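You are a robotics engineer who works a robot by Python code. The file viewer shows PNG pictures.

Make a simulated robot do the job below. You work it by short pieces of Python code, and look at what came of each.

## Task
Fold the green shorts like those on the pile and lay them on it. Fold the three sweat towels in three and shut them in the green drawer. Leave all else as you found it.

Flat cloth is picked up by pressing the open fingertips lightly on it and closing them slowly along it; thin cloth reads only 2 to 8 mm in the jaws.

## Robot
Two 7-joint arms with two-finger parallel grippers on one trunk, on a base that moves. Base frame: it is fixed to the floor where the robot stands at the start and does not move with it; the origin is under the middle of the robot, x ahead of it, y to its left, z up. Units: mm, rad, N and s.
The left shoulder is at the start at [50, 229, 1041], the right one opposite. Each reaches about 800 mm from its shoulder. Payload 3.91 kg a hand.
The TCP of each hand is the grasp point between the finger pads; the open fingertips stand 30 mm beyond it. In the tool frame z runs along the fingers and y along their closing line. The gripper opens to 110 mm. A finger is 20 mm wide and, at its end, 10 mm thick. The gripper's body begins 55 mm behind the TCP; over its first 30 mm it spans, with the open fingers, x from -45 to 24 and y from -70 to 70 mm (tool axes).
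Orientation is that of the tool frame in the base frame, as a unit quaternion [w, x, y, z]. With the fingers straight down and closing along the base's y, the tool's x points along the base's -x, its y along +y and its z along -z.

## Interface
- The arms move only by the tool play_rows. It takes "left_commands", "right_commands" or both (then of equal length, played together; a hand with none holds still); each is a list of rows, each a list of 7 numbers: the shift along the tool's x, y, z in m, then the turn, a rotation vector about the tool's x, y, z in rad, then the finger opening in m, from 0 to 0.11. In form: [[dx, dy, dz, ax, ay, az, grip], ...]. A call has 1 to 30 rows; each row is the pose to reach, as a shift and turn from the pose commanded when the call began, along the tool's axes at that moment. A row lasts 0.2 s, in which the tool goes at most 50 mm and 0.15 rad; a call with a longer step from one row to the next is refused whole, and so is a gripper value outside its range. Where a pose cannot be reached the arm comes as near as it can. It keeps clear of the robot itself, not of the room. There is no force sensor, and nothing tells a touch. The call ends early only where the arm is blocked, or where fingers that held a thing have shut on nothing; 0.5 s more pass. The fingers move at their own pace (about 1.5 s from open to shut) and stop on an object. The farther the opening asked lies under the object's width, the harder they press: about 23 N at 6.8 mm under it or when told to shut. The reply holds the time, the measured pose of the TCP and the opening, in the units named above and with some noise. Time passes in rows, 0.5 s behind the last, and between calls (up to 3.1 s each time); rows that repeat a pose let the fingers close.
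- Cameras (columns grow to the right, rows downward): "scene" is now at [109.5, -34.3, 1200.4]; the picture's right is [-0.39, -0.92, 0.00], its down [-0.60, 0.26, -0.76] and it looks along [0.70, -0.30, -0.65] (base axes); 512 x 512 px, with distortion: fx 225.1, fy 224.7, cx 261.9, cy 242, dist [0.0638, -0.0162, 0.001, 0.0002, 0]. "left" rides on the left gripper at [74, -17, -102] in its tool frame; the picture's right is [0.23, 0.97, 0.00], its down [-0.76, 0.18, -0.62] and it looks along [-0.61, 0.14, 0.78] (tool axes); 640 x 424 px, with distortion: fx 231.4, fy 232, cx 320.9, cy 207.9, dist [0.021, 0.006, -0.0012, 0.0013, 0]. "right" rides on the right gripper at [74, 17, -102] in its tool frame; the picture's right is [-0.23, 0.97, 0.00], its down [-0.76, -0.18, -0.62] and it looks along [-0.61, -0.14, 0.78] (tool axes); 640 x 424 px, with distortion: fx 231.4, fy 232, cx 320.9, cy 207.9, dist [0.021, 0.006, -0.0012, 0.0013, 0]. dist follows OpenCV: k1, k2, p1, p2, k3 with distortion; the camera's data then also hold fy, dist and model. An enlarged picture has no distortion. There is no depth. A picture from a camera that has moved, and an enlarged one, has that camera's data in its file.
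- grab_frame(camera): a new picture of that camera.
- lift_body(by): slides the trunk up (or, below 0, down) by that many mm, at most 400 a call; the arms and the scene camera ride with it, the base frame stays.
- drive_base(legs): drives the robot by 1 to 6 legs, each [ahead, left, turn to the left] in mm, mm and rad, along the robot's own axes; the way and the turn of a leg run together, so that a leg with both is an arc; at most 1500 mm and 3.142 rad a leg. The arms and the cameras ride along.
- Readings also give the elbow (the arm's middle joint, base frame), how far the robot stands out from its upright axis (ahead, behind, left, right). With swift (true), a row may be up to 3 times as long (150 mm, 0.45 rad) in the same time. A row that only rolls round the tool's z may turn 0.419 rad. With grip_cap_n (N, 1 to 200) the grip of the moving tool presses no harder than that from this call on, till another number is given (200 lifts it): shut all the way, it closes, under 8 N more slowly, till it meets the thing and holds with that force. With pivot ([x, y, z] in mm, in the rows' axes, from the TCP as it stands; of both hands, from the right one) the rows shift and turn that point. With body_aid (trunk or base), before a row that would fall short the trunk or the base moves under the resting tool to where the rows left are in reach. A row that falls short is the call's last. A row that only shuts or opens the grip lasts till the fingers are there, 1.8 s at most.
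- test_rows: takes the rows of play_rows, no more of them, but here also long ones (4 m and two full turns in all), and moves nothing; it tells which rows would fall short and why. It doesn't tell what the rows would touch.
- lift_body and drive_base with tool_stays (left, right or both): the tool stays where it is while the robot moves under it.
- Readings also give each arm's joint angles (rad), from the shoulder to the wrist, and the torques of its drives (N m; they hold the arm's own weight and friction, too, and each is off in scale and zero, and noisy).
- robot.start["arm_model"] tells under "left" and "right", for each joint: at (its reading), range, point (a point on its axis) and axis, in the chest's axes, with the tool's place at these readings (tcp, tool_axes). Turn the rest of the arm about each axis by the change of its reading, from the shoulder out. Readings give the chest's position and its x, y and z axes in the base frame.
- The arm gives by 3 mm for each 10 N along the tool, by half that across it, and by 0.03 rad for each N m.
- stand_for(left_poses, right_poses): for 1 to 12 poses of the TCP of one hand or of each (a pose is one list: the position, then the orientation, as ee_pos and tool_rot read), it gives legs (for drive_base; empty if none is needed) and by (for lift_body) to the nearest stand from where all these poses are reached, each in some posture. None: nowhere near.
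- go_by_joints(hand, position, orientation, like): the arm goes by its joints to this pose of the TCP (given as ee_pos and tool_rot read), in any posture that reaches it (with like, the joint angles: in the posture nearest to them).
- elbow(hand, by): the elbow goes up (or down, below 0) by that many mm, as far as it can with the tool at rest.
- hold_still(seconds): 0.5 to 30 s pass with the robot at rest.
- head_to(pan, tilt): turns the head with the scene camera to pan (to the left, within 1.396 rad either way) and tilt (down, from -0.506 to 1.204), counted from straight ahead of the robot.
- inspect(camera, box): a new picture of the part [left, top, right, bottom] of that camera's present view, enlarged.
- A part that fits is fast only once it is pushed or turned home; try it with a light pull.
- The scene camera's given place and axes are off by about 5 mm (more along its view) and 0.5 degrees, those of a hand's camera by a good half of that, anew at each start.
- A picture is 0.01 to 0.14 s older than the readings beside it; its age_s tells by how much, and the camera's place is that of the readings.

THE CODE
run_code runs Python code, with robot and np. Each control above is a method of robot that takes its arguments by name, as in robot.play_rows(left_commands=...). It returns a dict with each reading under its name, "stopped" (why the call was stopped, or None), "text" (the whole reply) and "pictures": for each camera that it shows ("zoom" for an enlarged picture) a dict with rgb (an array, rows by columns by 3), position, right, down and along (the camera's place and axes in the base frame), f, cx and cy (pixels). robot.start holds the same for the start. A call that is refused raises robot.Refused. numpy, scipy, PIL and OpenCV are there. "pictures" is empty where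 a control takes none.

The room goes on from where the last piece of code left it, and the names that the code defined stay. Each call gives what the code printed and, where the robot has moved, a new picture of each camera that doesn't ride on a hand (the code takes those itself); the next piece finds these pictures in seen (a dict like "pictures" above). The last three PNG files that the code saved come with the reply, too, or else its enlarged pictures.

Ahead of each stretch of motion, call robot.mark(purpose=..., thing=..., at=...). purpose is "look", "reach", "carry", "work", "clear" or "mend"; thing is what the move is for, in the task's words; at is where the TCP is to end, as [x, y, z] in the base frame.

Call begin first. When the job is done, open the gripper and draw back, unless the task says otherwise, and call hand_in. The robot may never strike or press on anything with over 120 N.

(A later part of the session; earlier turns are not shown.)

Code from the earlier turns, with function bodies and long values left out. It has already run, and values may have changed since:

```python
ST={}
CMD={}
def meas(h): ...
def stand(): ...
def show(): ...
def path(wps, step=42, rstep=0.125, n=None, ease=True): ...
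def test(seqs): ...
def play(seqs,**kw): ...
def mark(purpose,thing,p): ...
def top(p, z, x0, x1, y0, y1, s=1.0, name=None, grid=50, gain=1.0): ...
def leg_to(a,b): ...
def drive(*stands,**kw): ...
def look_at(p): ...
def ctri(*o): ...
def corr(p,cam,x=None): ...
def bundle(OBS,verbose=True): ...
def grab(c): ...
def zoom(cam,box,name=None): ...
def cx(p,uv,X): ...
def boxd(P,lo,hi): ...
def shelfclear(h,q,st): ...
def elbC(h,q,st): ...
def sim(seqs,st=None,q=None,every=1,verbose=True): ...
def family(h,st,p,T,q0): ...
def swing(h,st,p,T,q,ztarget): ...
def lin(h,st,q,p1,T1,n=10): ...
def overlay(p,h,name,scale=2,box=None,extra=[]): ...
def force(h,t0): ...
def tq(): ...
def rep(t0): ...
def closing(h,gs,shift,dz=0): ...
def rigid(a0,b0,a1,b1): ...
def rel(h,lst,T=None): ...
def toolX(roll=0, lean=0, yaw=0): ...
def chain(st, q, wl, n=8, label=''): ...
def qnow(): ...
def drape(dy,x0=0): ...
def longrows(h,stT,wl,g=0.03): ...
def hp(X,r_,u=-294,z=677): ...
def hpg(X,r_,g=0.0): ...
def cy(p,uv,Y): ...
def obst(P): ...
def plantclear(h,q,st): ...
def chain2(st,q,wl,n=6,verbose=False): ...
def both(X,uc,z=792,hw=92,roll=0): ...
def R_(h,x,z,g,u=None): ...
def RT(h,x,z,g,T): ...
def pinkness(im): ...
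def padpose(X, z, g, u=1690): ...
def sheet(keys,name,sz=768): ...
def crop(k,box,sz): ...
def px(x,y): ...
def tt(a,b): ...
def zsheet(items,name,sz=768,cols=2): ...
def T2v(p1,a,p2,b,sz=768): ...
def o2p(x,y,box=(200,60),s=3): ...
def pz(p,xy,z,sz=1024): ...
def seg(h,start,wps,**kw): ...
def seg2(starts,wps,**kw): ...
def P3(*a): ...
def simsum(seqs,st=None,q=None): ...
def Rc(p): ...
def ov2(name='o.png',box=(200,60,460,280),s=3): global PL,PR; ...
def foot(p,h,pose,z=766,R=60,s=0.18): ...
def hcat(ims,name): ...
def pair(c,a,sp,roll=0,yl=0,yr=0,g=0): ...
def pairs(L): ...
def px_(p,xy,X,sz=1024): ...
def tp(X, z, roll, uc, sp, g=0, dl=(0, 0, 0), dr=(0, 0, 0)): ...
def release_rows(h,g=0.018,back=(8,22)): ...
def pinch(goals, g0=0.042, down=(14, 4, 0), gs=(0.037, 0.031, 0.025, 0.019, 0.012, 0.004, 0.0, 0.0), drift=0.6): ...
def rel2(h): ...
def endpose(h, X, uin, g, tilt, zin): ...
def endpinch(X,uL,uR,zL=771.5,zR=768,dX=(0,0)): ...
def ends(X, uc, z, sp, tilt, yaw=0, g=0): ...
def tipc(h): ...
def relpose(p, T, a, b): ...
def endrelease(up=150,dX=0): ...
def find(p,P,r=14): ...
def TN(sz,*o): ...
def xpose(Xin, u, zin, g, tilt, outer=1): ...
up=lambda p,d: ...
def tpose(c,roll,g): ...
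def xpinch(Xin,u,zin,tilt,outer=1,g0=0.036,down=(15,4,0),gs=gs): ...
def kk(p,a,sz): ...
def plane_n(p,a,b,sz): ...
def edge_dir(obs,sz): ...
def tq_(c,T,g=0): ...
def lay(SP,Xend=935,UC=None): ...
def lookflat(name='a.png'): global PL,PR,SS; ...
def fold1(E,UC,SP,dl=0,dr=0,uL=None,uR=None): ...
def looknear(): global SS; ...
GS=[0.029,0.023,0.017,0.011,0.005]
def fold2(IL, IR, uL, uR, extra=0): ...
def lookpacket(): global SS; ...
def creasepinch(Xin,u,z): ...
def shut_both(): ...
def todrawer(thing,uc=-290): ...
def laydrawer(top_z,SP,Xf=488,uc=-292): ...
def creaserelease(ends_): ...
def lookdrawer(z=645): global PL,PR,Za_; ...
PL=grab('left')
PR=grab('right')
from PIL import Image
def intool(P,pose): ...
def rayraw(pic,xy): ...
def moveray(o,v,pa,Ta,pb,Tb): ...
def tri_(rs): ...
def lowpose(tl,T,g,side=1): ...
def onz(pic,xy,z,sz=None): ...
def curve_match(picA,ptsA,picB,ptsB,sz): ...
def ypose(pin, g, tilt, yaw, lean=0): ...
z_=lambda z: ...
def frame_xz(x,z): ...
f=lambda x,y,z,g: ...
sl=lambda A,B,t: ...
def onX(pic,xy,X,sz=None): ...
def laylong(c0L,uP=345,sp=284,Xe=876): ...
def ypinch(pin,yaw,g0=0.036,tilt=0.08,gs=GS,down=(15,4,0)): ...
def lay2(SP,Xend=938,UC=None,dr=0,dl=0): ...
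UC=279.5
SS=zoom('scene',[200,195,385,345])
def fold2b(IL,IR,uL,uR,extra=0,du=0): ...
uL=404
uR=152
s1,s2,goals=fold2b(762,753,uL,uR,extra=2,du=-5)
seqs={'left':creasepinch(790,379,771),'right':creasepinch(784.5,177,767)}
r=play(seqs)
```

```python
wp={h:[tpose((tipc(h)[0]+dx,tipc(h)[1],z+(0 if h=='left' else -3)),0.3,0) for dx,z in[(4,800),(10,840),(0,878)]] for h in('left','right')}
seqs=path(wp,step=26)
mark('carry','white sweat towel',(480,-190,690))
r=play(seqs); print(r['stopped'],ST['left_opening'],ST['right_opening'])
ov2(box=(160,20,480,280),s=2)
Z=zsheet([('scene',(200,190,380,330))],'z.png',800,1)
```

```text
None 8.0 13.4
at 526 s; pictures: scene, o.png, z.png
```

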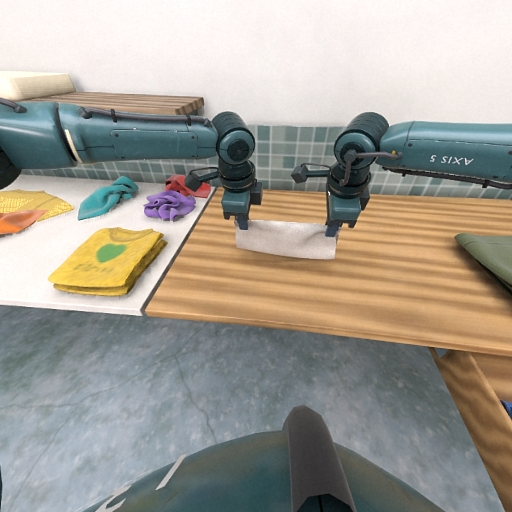

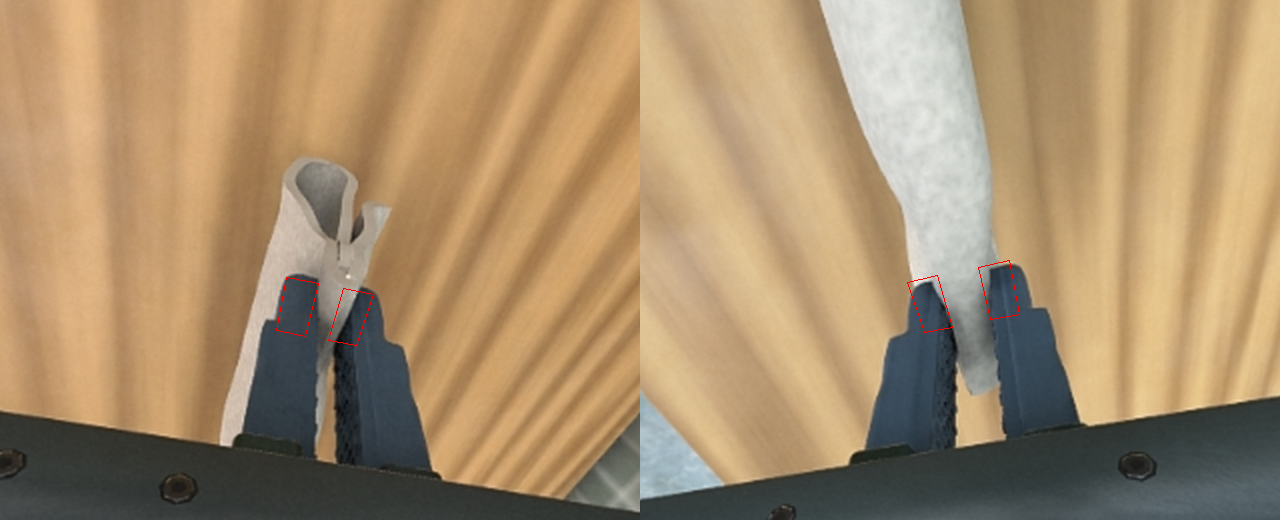

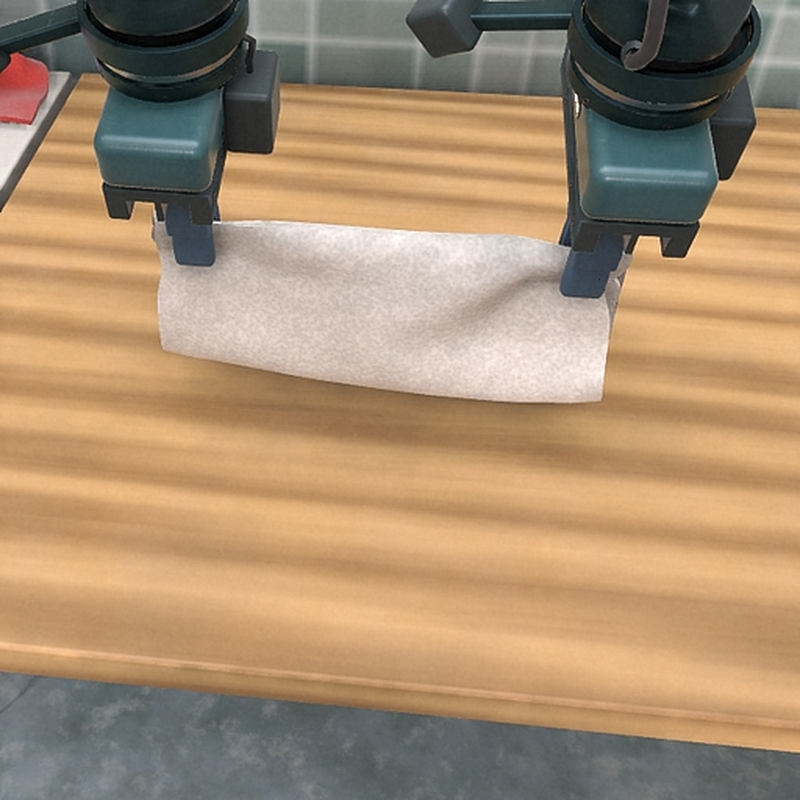

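```python
SPc=todrawer('white sweat towel'); print(SPc)
lookdrawer(648)
hcat([Image.fromarray(PL['rgb']).resize((960,636),Image.LANCZOS),Image.fromarray(PR['rgb']).resize((960,636),Image.LANCZOS)],'b.png')
```

```text
every row is in reach
{'err': 0, 'arms': 42, 'shL': 256, 'shR': 388, 'bL': 160, 'bR': 262} qL [1.98, 0.06, -1.74, 1.62, 1.72, -1.4, -0.03] qR [2.01, 1.14, -1.79, 2.1, -1.53, 1.49, -0.62] elb [ 559.62  493.66 1146.22] [ 402.94 -234.35 1083.98]
(np.float64(87.55140231458671), np.float64(-121.89730084275605), np.float64(-0.00014943255443433667), np.float64(1026.3)) [ 517.82 -190.12  895.24] [ 517.04 -391.77  894.94] 8.0 13.4
202.0
at 535 s; pictures: scene, a.png, b.png
```

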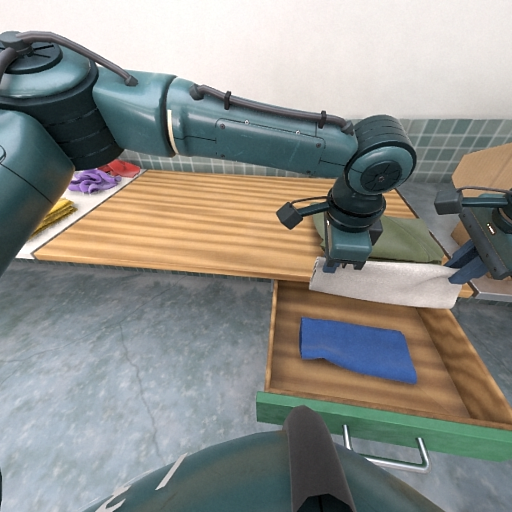

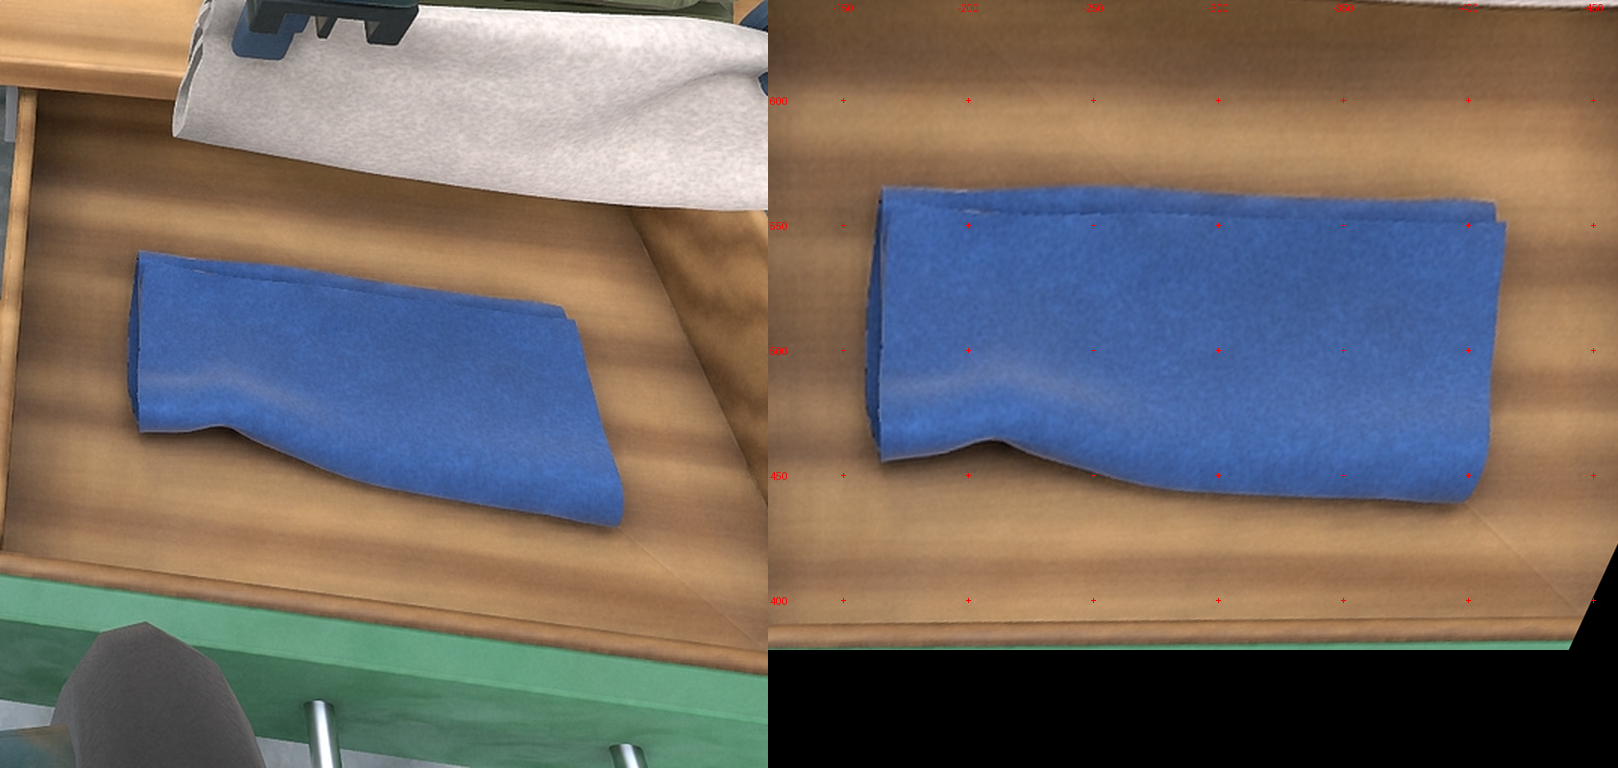

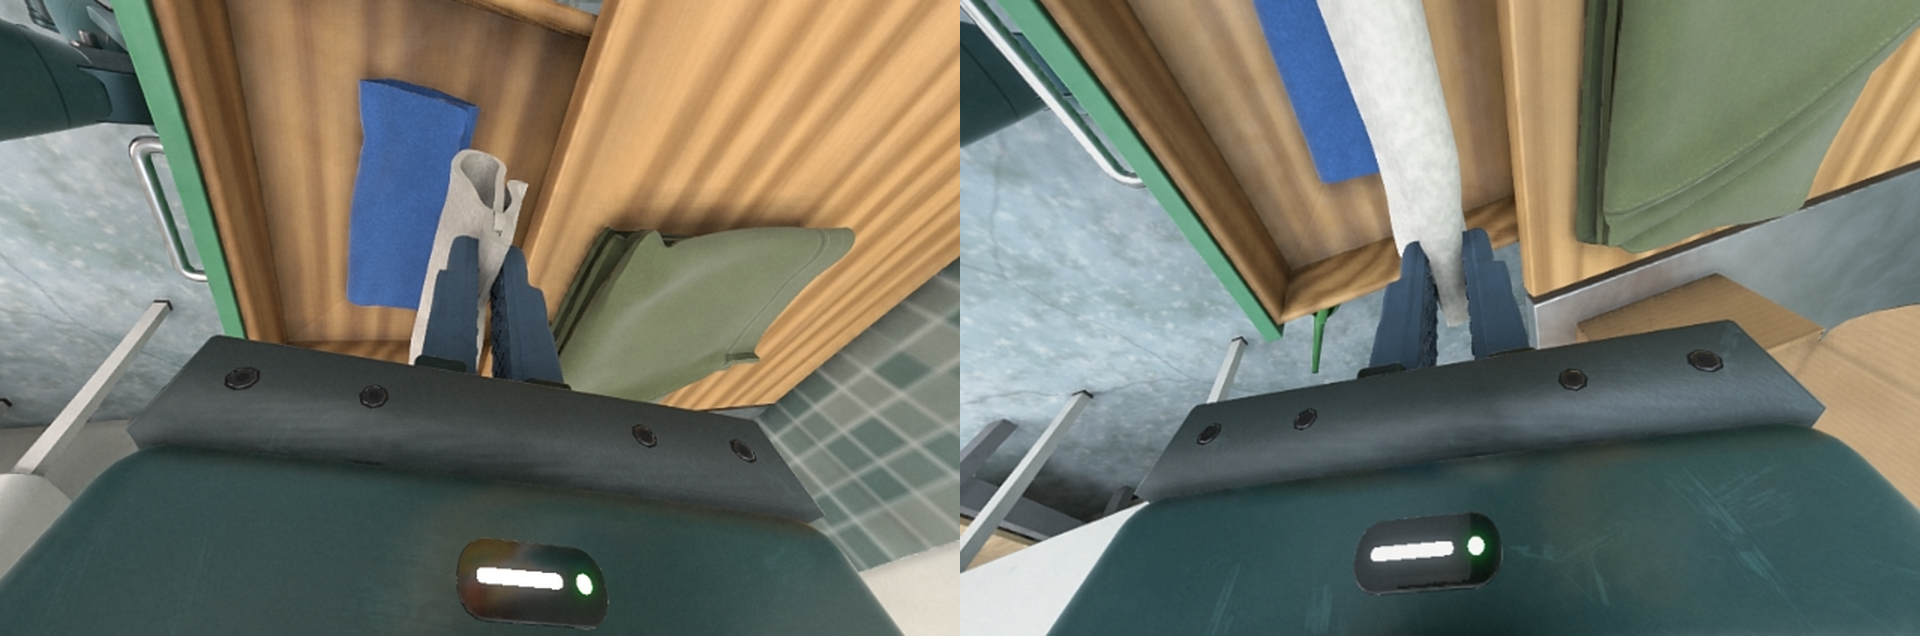

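```python
pl=PL; ps=grab('scene')
Z=zsheet([('scene',(290,305,370,385)),('left',(220,35,330,125))],'z.png',900,2)
```

```text
at 535 s; pictures: z.png
```

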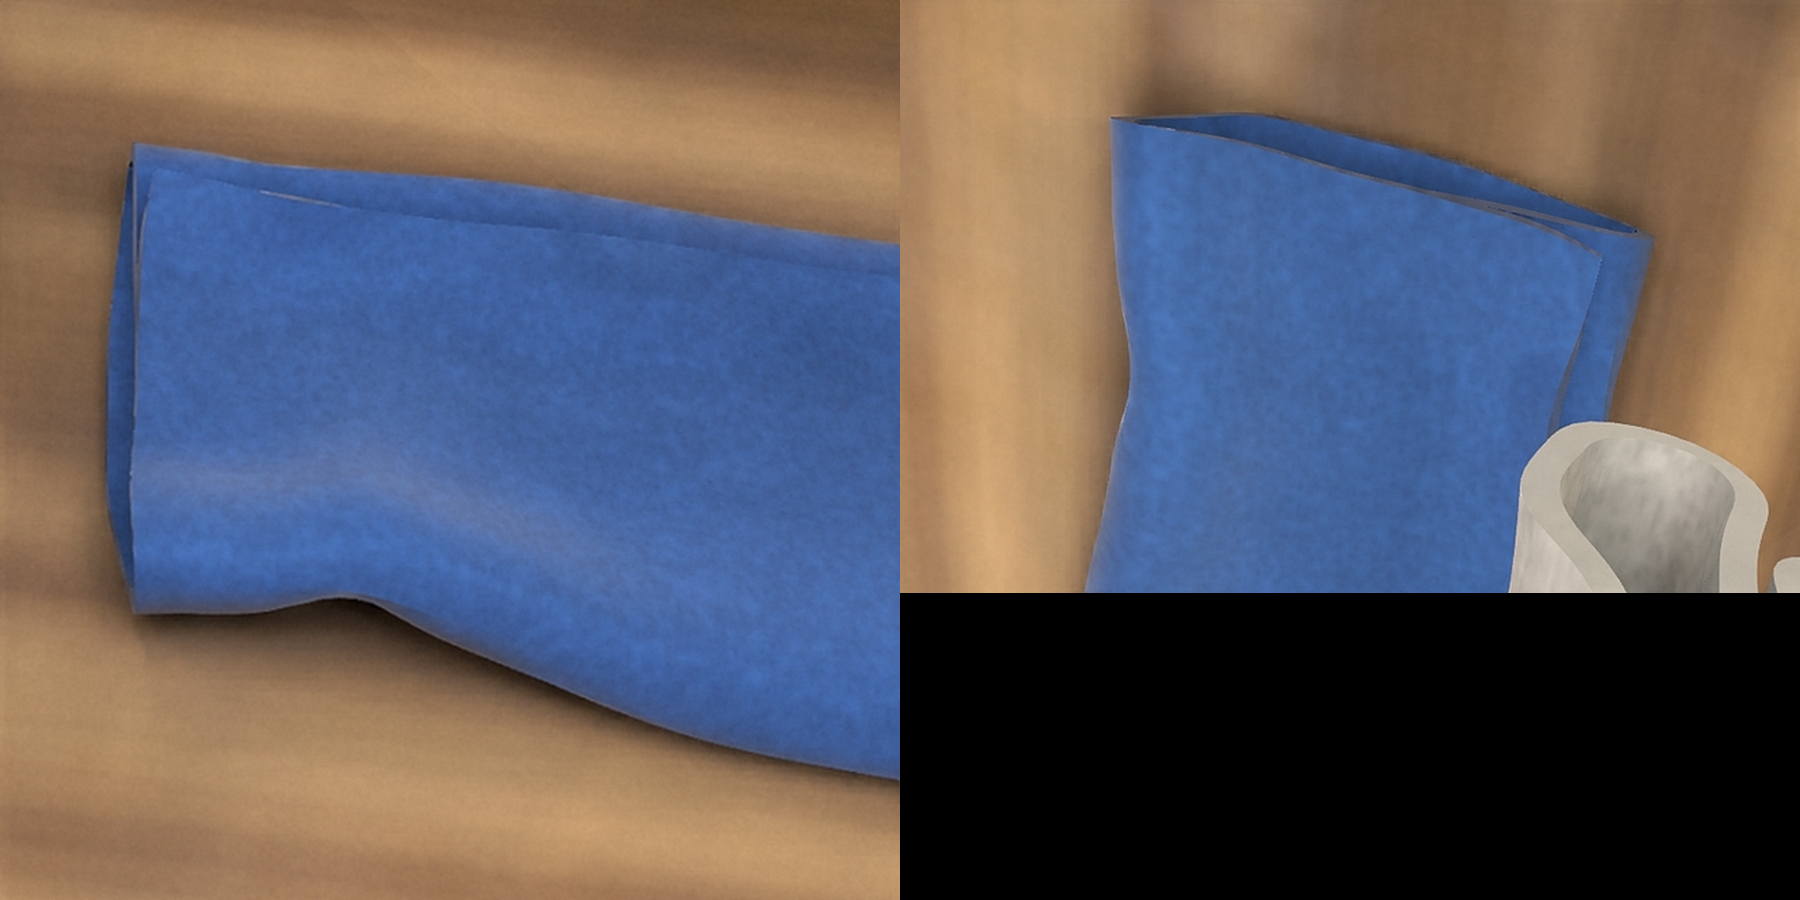

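```python
for a,b in [((134,612),(211,118)),((134,145),(752,237)),((155,170),(701,258)),((345,597),(230,375)),((108,505),(350,113))]:
    print(TN(900,(Z[0],a),(Z[1],b)))
for r_ in curve_match(Z[0],[(132,520),(132,450),(135,380),(138,300)],Z[1],[(211,118),(300,135),(400,162),(500,188),(600,213),(680,245)],900): print('top',r_)
```

```text
(array([ 464.83, -168.75,  628.52]), [1.7, 1.7])
(array([ 581.76, -169.8 ,  622.72]), [1.3, 1.3])
(array([ 567.69, -173.86,  634.6 ]), [1.7, 1.7])
(array([ 469.05, -212.49,  639.24]), [2.9, 2.9])
(array([ 492.25, -164.02,  618.39]), [1.4, 1.4])
top (array([ 465.09, -163.74,  667.08]), [1.2, 1.2])
top (array([ 465.28, -160.36,  694.28]), [0.7, 0.7])
top (array([ 468.44, -158.09,  714.57]), [0.0, 0.0])
top (array([ 493.46, -160.36,  700.72]), [0.0, 0.0])
at 535 s; pictures: none, as the robot has not moved
```

```python
seqs=laydrawer(655,SPc,Xf=486,uc=-290)
simsum(seqs); r=test(seqs); print(r['text'][:300])
if 'every row' in r['text']:
    mark('carry','white sweat towel',seqs['left'][-1][0])
    r=play(seqs); print(r['stopped'],ST['left_opening'],ST['right_opening'],[meas(h)[0]-CMD[h][0] for h in seqs])
    lookdrawer(662)
    hcat([Image.fromarray(PL['rgb']).resize((960,636),Image.LANCZOS),Image.fromarray(PR['rgb']).resize((960,636),Image.LANCZOS)],'b.png')
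```

```text
{'err': 0, 'arms': 41, 'shL': 668, 'shR': 979, 'bL': 156, 'bR': 248} qL [1.61, -0.05, -2.08, 1.64, 1.33, -1.1, 0.23] qR [1.55, 1.09, -2.09, 2.1, -2.1, 1.03, -0.38] elb [ 446.43   73.43 1027.39] [ 295.22 -618.2  1013.49]
every row is in reach
every row is in reach
None 8.0 13.4 [array([ 0.37, -0.45,  0.12]), array([0.4 , 0.2 , 0.62])]
at 538 s; pictures: scene, a.png, b.png
```

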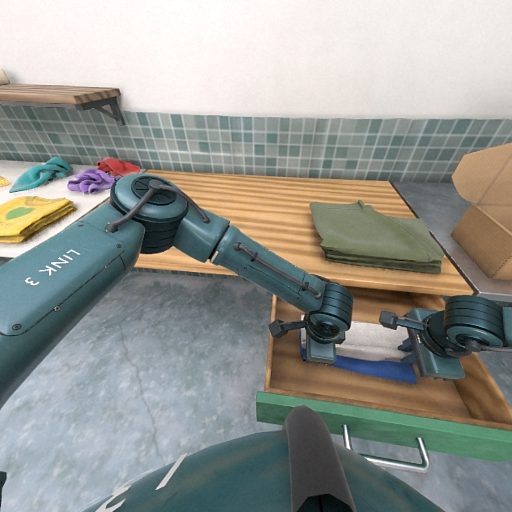

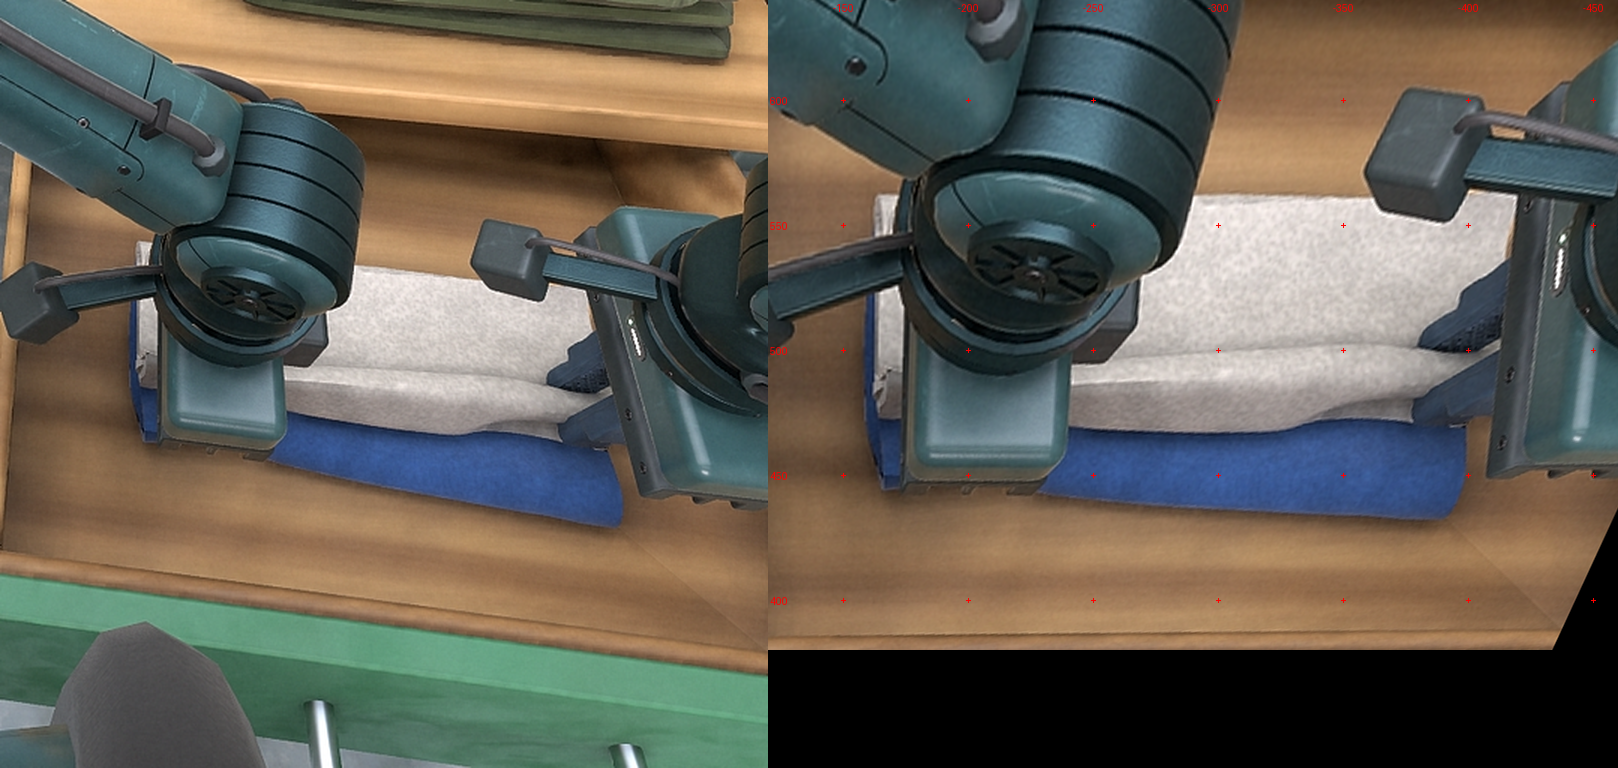

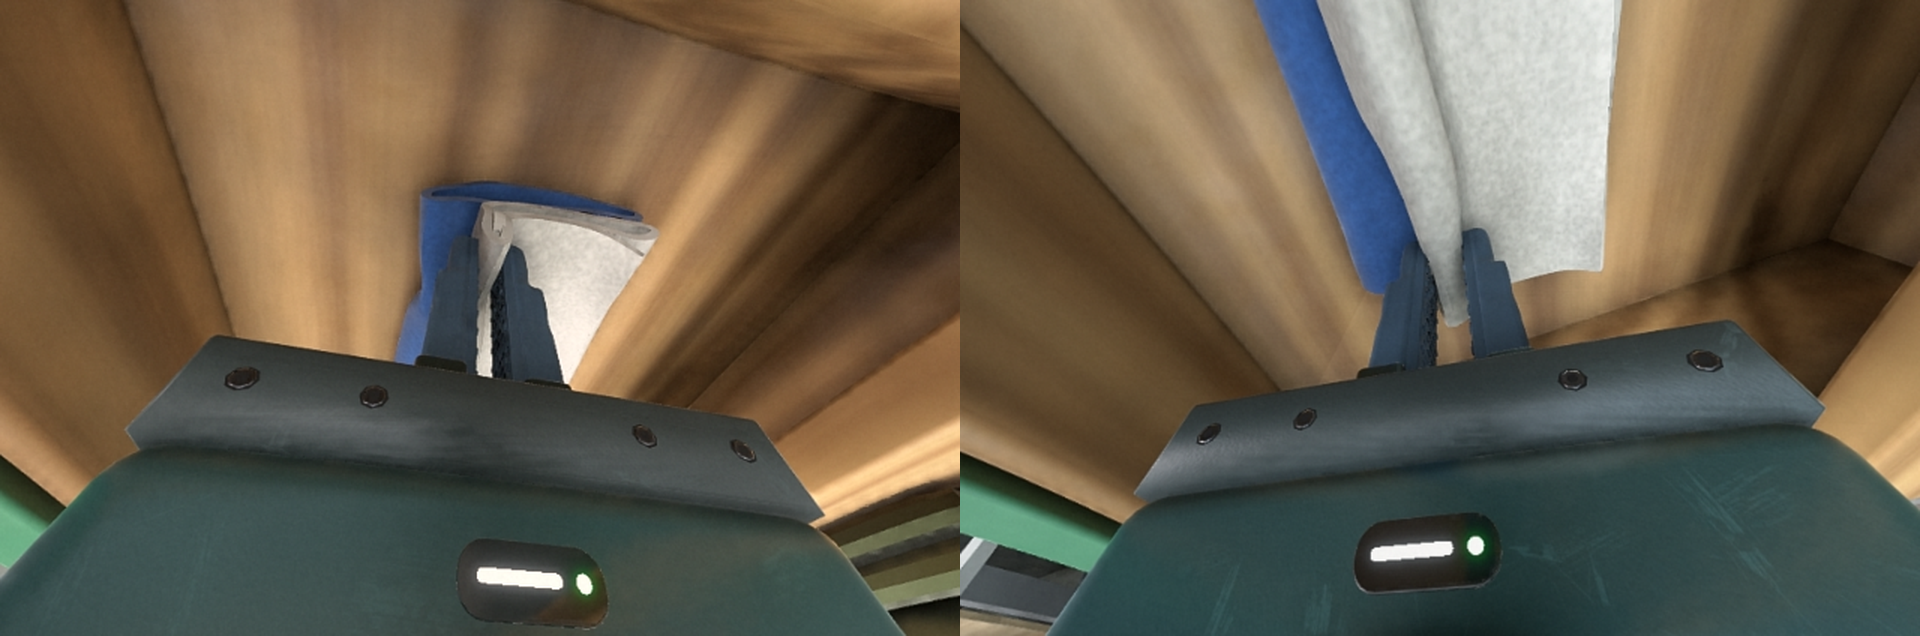

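```python
seqs=creaserelease({'left':((490,-10,915),toolX(0.1),0.034),'right':((490,-310,915),toolX(0.1),0.034)})
simsum(seqs); r=test(seqs); print(r['text'][:300])
if 'every row' in r['text']:
    mark('clear','white sweat towel',seqs['left'][-1][0])
    r=play(seqs); print(r['stopped'],ST['left_opening'],ST['right_opening'])
    lookdrawer(662)
    hcat([Image.fromarray(PL['rgb']).resize((960,636),Image.LANCZOS),Image.fromarray(PR['rgb']).resize((960,636),Image.LANCZOS)],'b.png')
```

```text
{'err': 0, 'arms': 41, 'shL': 615, 'shR': 921, 'bL': 146, 'bR': 212} qL [1.99, 0.64, -1.78, 2.01, 1.79, -1.45, -0.24] qR [1.98, 0.88, -1.78, 2.07, -1.39, 1.5, -0.4] elb [ 378.39  275.12 1127.63] [ 334.2  -577.75 1106.47]
every row is in reach
every row is in reach
None 35.5 36.0
at 541 s; pictures: scene, a.png, b.png
```

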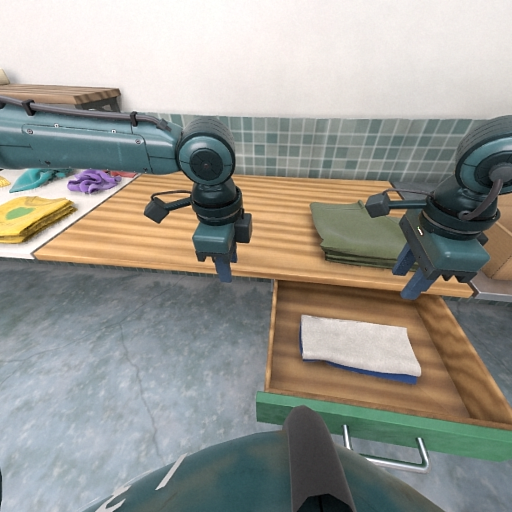

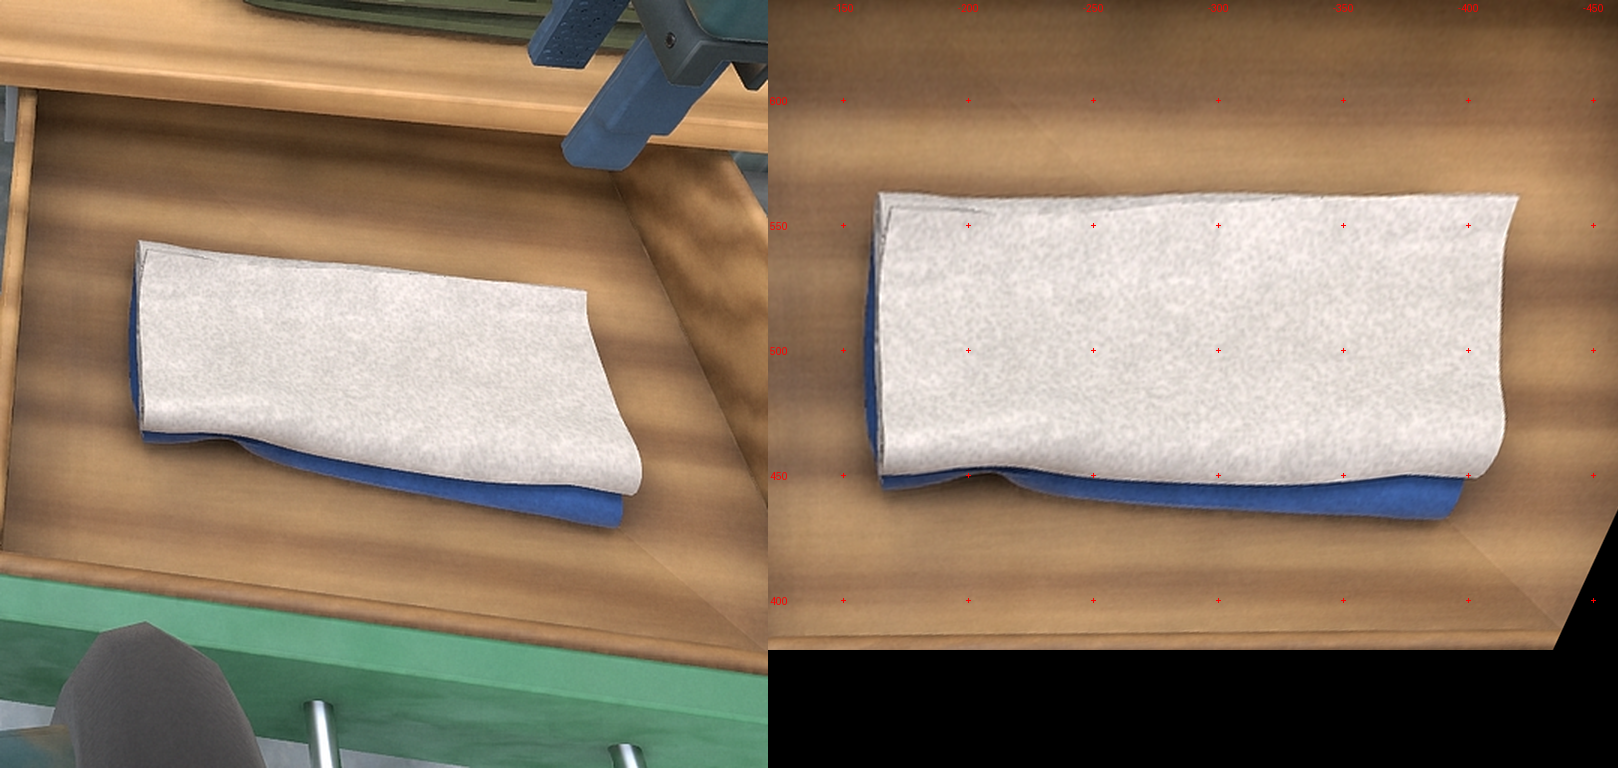

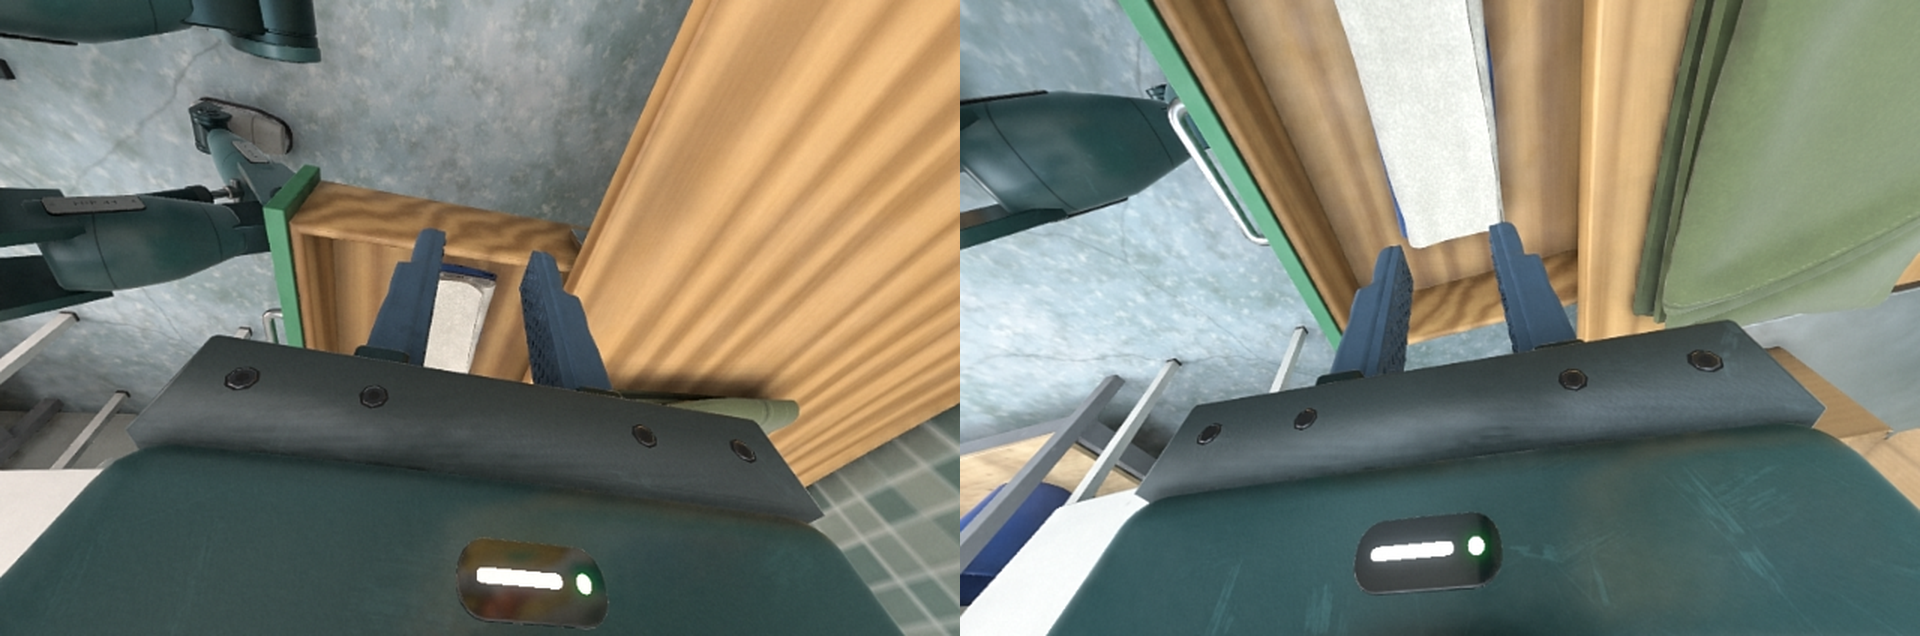

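```python
mark('reach','orange sweat towel',(790,1250,800))
r=drive((105,170,0.0),(225,1170,0.0)); print(stand(),tipc('left'),tipc('right'))
pl=grab('left'); ps=grab('scene'); pr=grab('right')
Po=np.array([830,1200,780.])
Z=zsheet([('scene',find(ps,Po,50)),('left',find(pl,Po,130)),('right',find(pr,Po,110))],'z.png',950,2)
```

```text
(np.float64(237.32959051166557), np.float64(1186.1909776539212), np.float64(-0.015904535206193615), np.float64(1026.2)) [ 644.3  1291.78  884.65] [639.7  991.27 885.25]
Traceback (most recent call last):
  File "code257", line 6, in <module>
    Z=zsheet([('scene',find(ps,Po,50)),('left',find(pl,Po,130)),('right',find(pr,Po,110))],'z.png',950,2)
  File "code118", line 4, in zsheet
    p=zoom(cam,box); out.append(p); im=Image.fromarray(p['rgb']); ims.append(im.resize((sz,int(sz*im.height/im.width)),Image.LANCZOS))
  File "code21", line 5, in zoom
    r=robot.inspect(camera=cam,box=[int(b) for b in box]); p=r['pictures']['zoom']
Refused: -10110 is not a number from 0 to 640
at 553 s; pictures: scene, 1042_zoom.png, 1043_zoom.png
```

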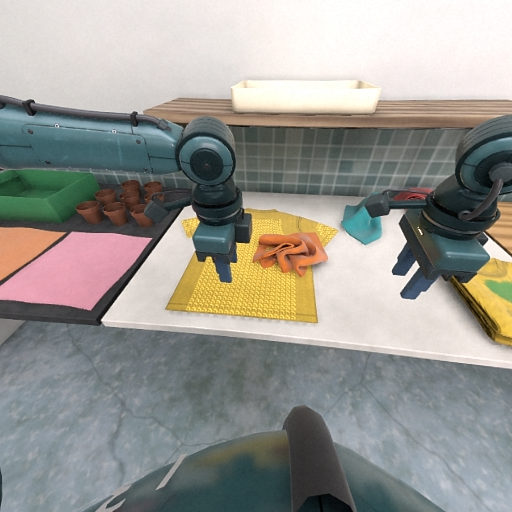

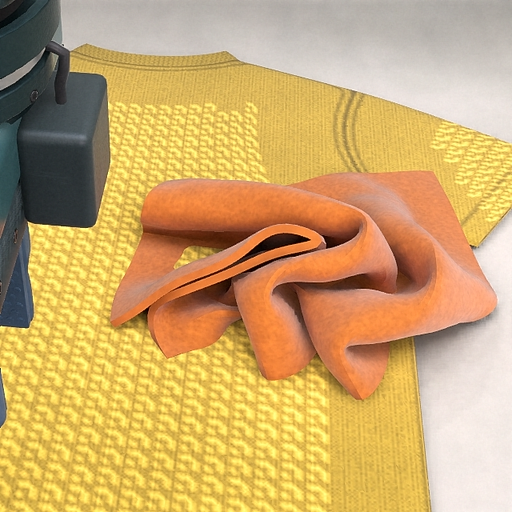

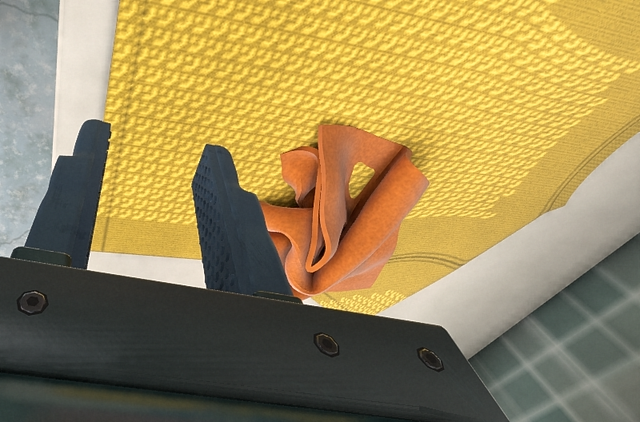

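```python
Z=zsheet([('scene',(246,212,334,300)),('left',(430,80,580,230))],'z.png',1000,2)
```

```text
at 553 s; pictures: z.png
```

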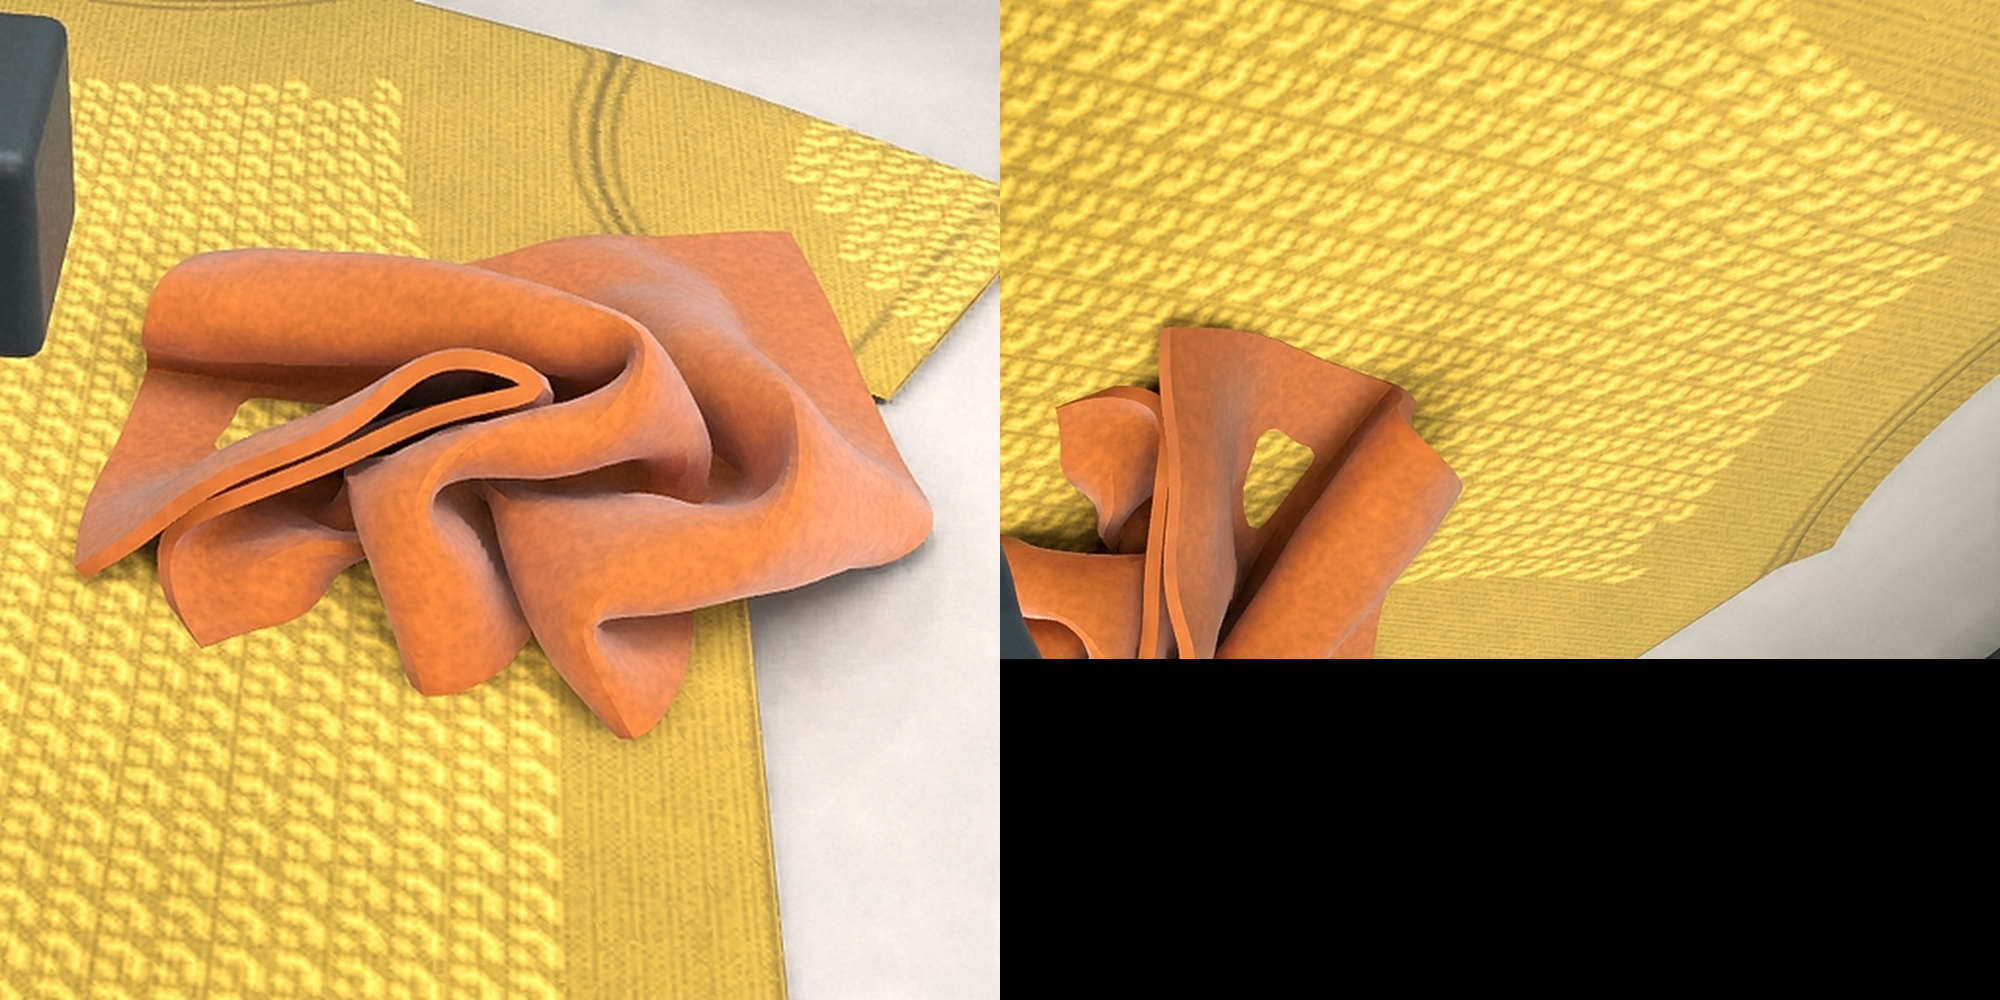

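```python
c1=TN(1000,(Z[0],(76,566)),(Z[1],(171,327))); print('c1 top',c1)
print('c1 bot',TN(1000,(Z[0],(86,577)),(Z[1],(161,329))))
print('c2',TN(1000,(Z[0],(201,646)),(Z[1],(58,408))))
for r_ in curve_match(Z[1],[(171,370),(171,410),(176,450),(178,500),(177,560),(185,610)],Z[0],[(76,566),(130,530),(175,497),(215,475),(270,452),(320,428),(370,397),(410,365)],1000): print('short',r_)
for r_ in curve_match(Z[1],[(210,328),(250,333),(290,345),(340,365),(390,385)],Z[0],[(76,566),(78,530),(88,495),(110,450),(130,410),(147,370)],1000): print('long',r_)
for r_ in curve_match(Z[1],[(90,395),(125,387),(152,397),(160,430),(155,490)],Z[0],[(198,640),(175,605),(160,570),(160,540),(180,515),(210,497),(270,478)],1000): print('c2 strand',r_)
print('hole',TN(1000,(Z[0],(215,440)),(Z[1],(262,430))),TN(1000,(Z[0],(243,400)),(Z[1],(314,450))))
```

```text
c1 top (array([ 788.01, 1273.91,  770.03]), [2.9, 2.9])
c1 bot (array([ 787.87, 1271.6 ,  766.77]), [2.9, 2.9])
c2 (array([ 771.01, 1242.36,  764.27]), [3.1, 3.1])
short (array([ 794.85, 1261.81,  774.32]), [0.1, 0.1])
short (array([ 795.07, 1253.92,  782.59]), [0.0, 0.0])
short (array([ 799.7 , 1244.35,  787.1 ]), [0.1, 0.1])
short (array([ 805.95, 1230.75,  791.01]), [0.1, 0.1])
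short (array([ 808.97, 1216.38,  799.95]), [0.0, 0.0])
short (array([ 814.2 , 1204.62,  807.71]), [0.0, 0.0])
long (array([ 800.1 , 1274.97,  773.34]), [0.0, 0.0])
long (array([ 815.07, 1274.19,  770.01]), [0.0, 0.0])
long (array([ 830.56, 1272.03,  768.24]), [0.0, 0.0])
long (array([ 849.61, 1268.68,  768.33]), [0.0, 0.0])
long (array([ 864.46, 1266.94,  768.73]), [3.3, 3.3])
c2 strand (array([ 773.31, 1252.17,  777.28]), [0.0, 0.0])
c2 strand (array([ 784.15, 1254.76,  774.47]), [0.0, 0.0])
c2 strand (array([ 792.37, 1253.8 ,  776.09]), [0.0, 0.0])
c2 strand (array([ 795.74, 1247.04,  781.88]), [0.0, 0.0])
c2 strand (array([ 799.89, 1231.11,  787.74]), [0.0, 0.0])
hole (array([ 834.97, 1246.56,  769.93]), [1.6, 1.6]) (array([ 857.57, 1241.36,  766.3 ]), [3.0, 3.0])
at 553 s; pictures: none, as the robot has not moved
```

```python
psi=np.radians(6)
gO=ypose((818,1269,763.3),0.035,0.1,psi)
wl=[tq_((740,1280,860),toolX(0.1,0,0.05),0.035),up(gO,36)]
wr=[tq_((645,1030,885),toolX(0.15,0.3,0),0.034),tq_((660,1060,880),toolX(0.2,0.6,0),0.032)]
seqs=path({'left':wl,'right':wr},step=36)
print(len(seqs['left'])); simsum(seqs); r=test(seqs); print(r['text'][:300])
if 'every row' in r['text']:
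    mark('reach','orange sweat towel',gO[0])
    r=play(seqs); print(r['stopped'])
    pl=grab('left'); ps=grab('scene'); pr=grab('right')
    Zold=Z
    Z=zsheet([('left',find(pl,np.array([800,1262,772.]),70)),('scene',find(ps,np.array([800,1262,780.]),26))],'z.png',950,2)
    hcat([foot(pl,'left',gO,770),Image.fromarray(pr['rgb']).resize((960,636),Image.LANCZOS)],'a.png')
```

```text
7
{'err': 0, 'arms': 138, 'shL': 148, 'shR': 258, 'bL': 199, 'bR': 210} qL [1.73, 0.33, -1.87, 1.3, 1.7, -1.33, -0.51] qR [1.75, 1.06, -1.67, 2.08, -1.27, 0.98, -0.69] elb [ 588.78 1492.   1068.66] [ 446.34  693.26 1053.93]
every row is in reach
every row is in reach
None
at 555 s; pictures: scene, z.png, a.png
```

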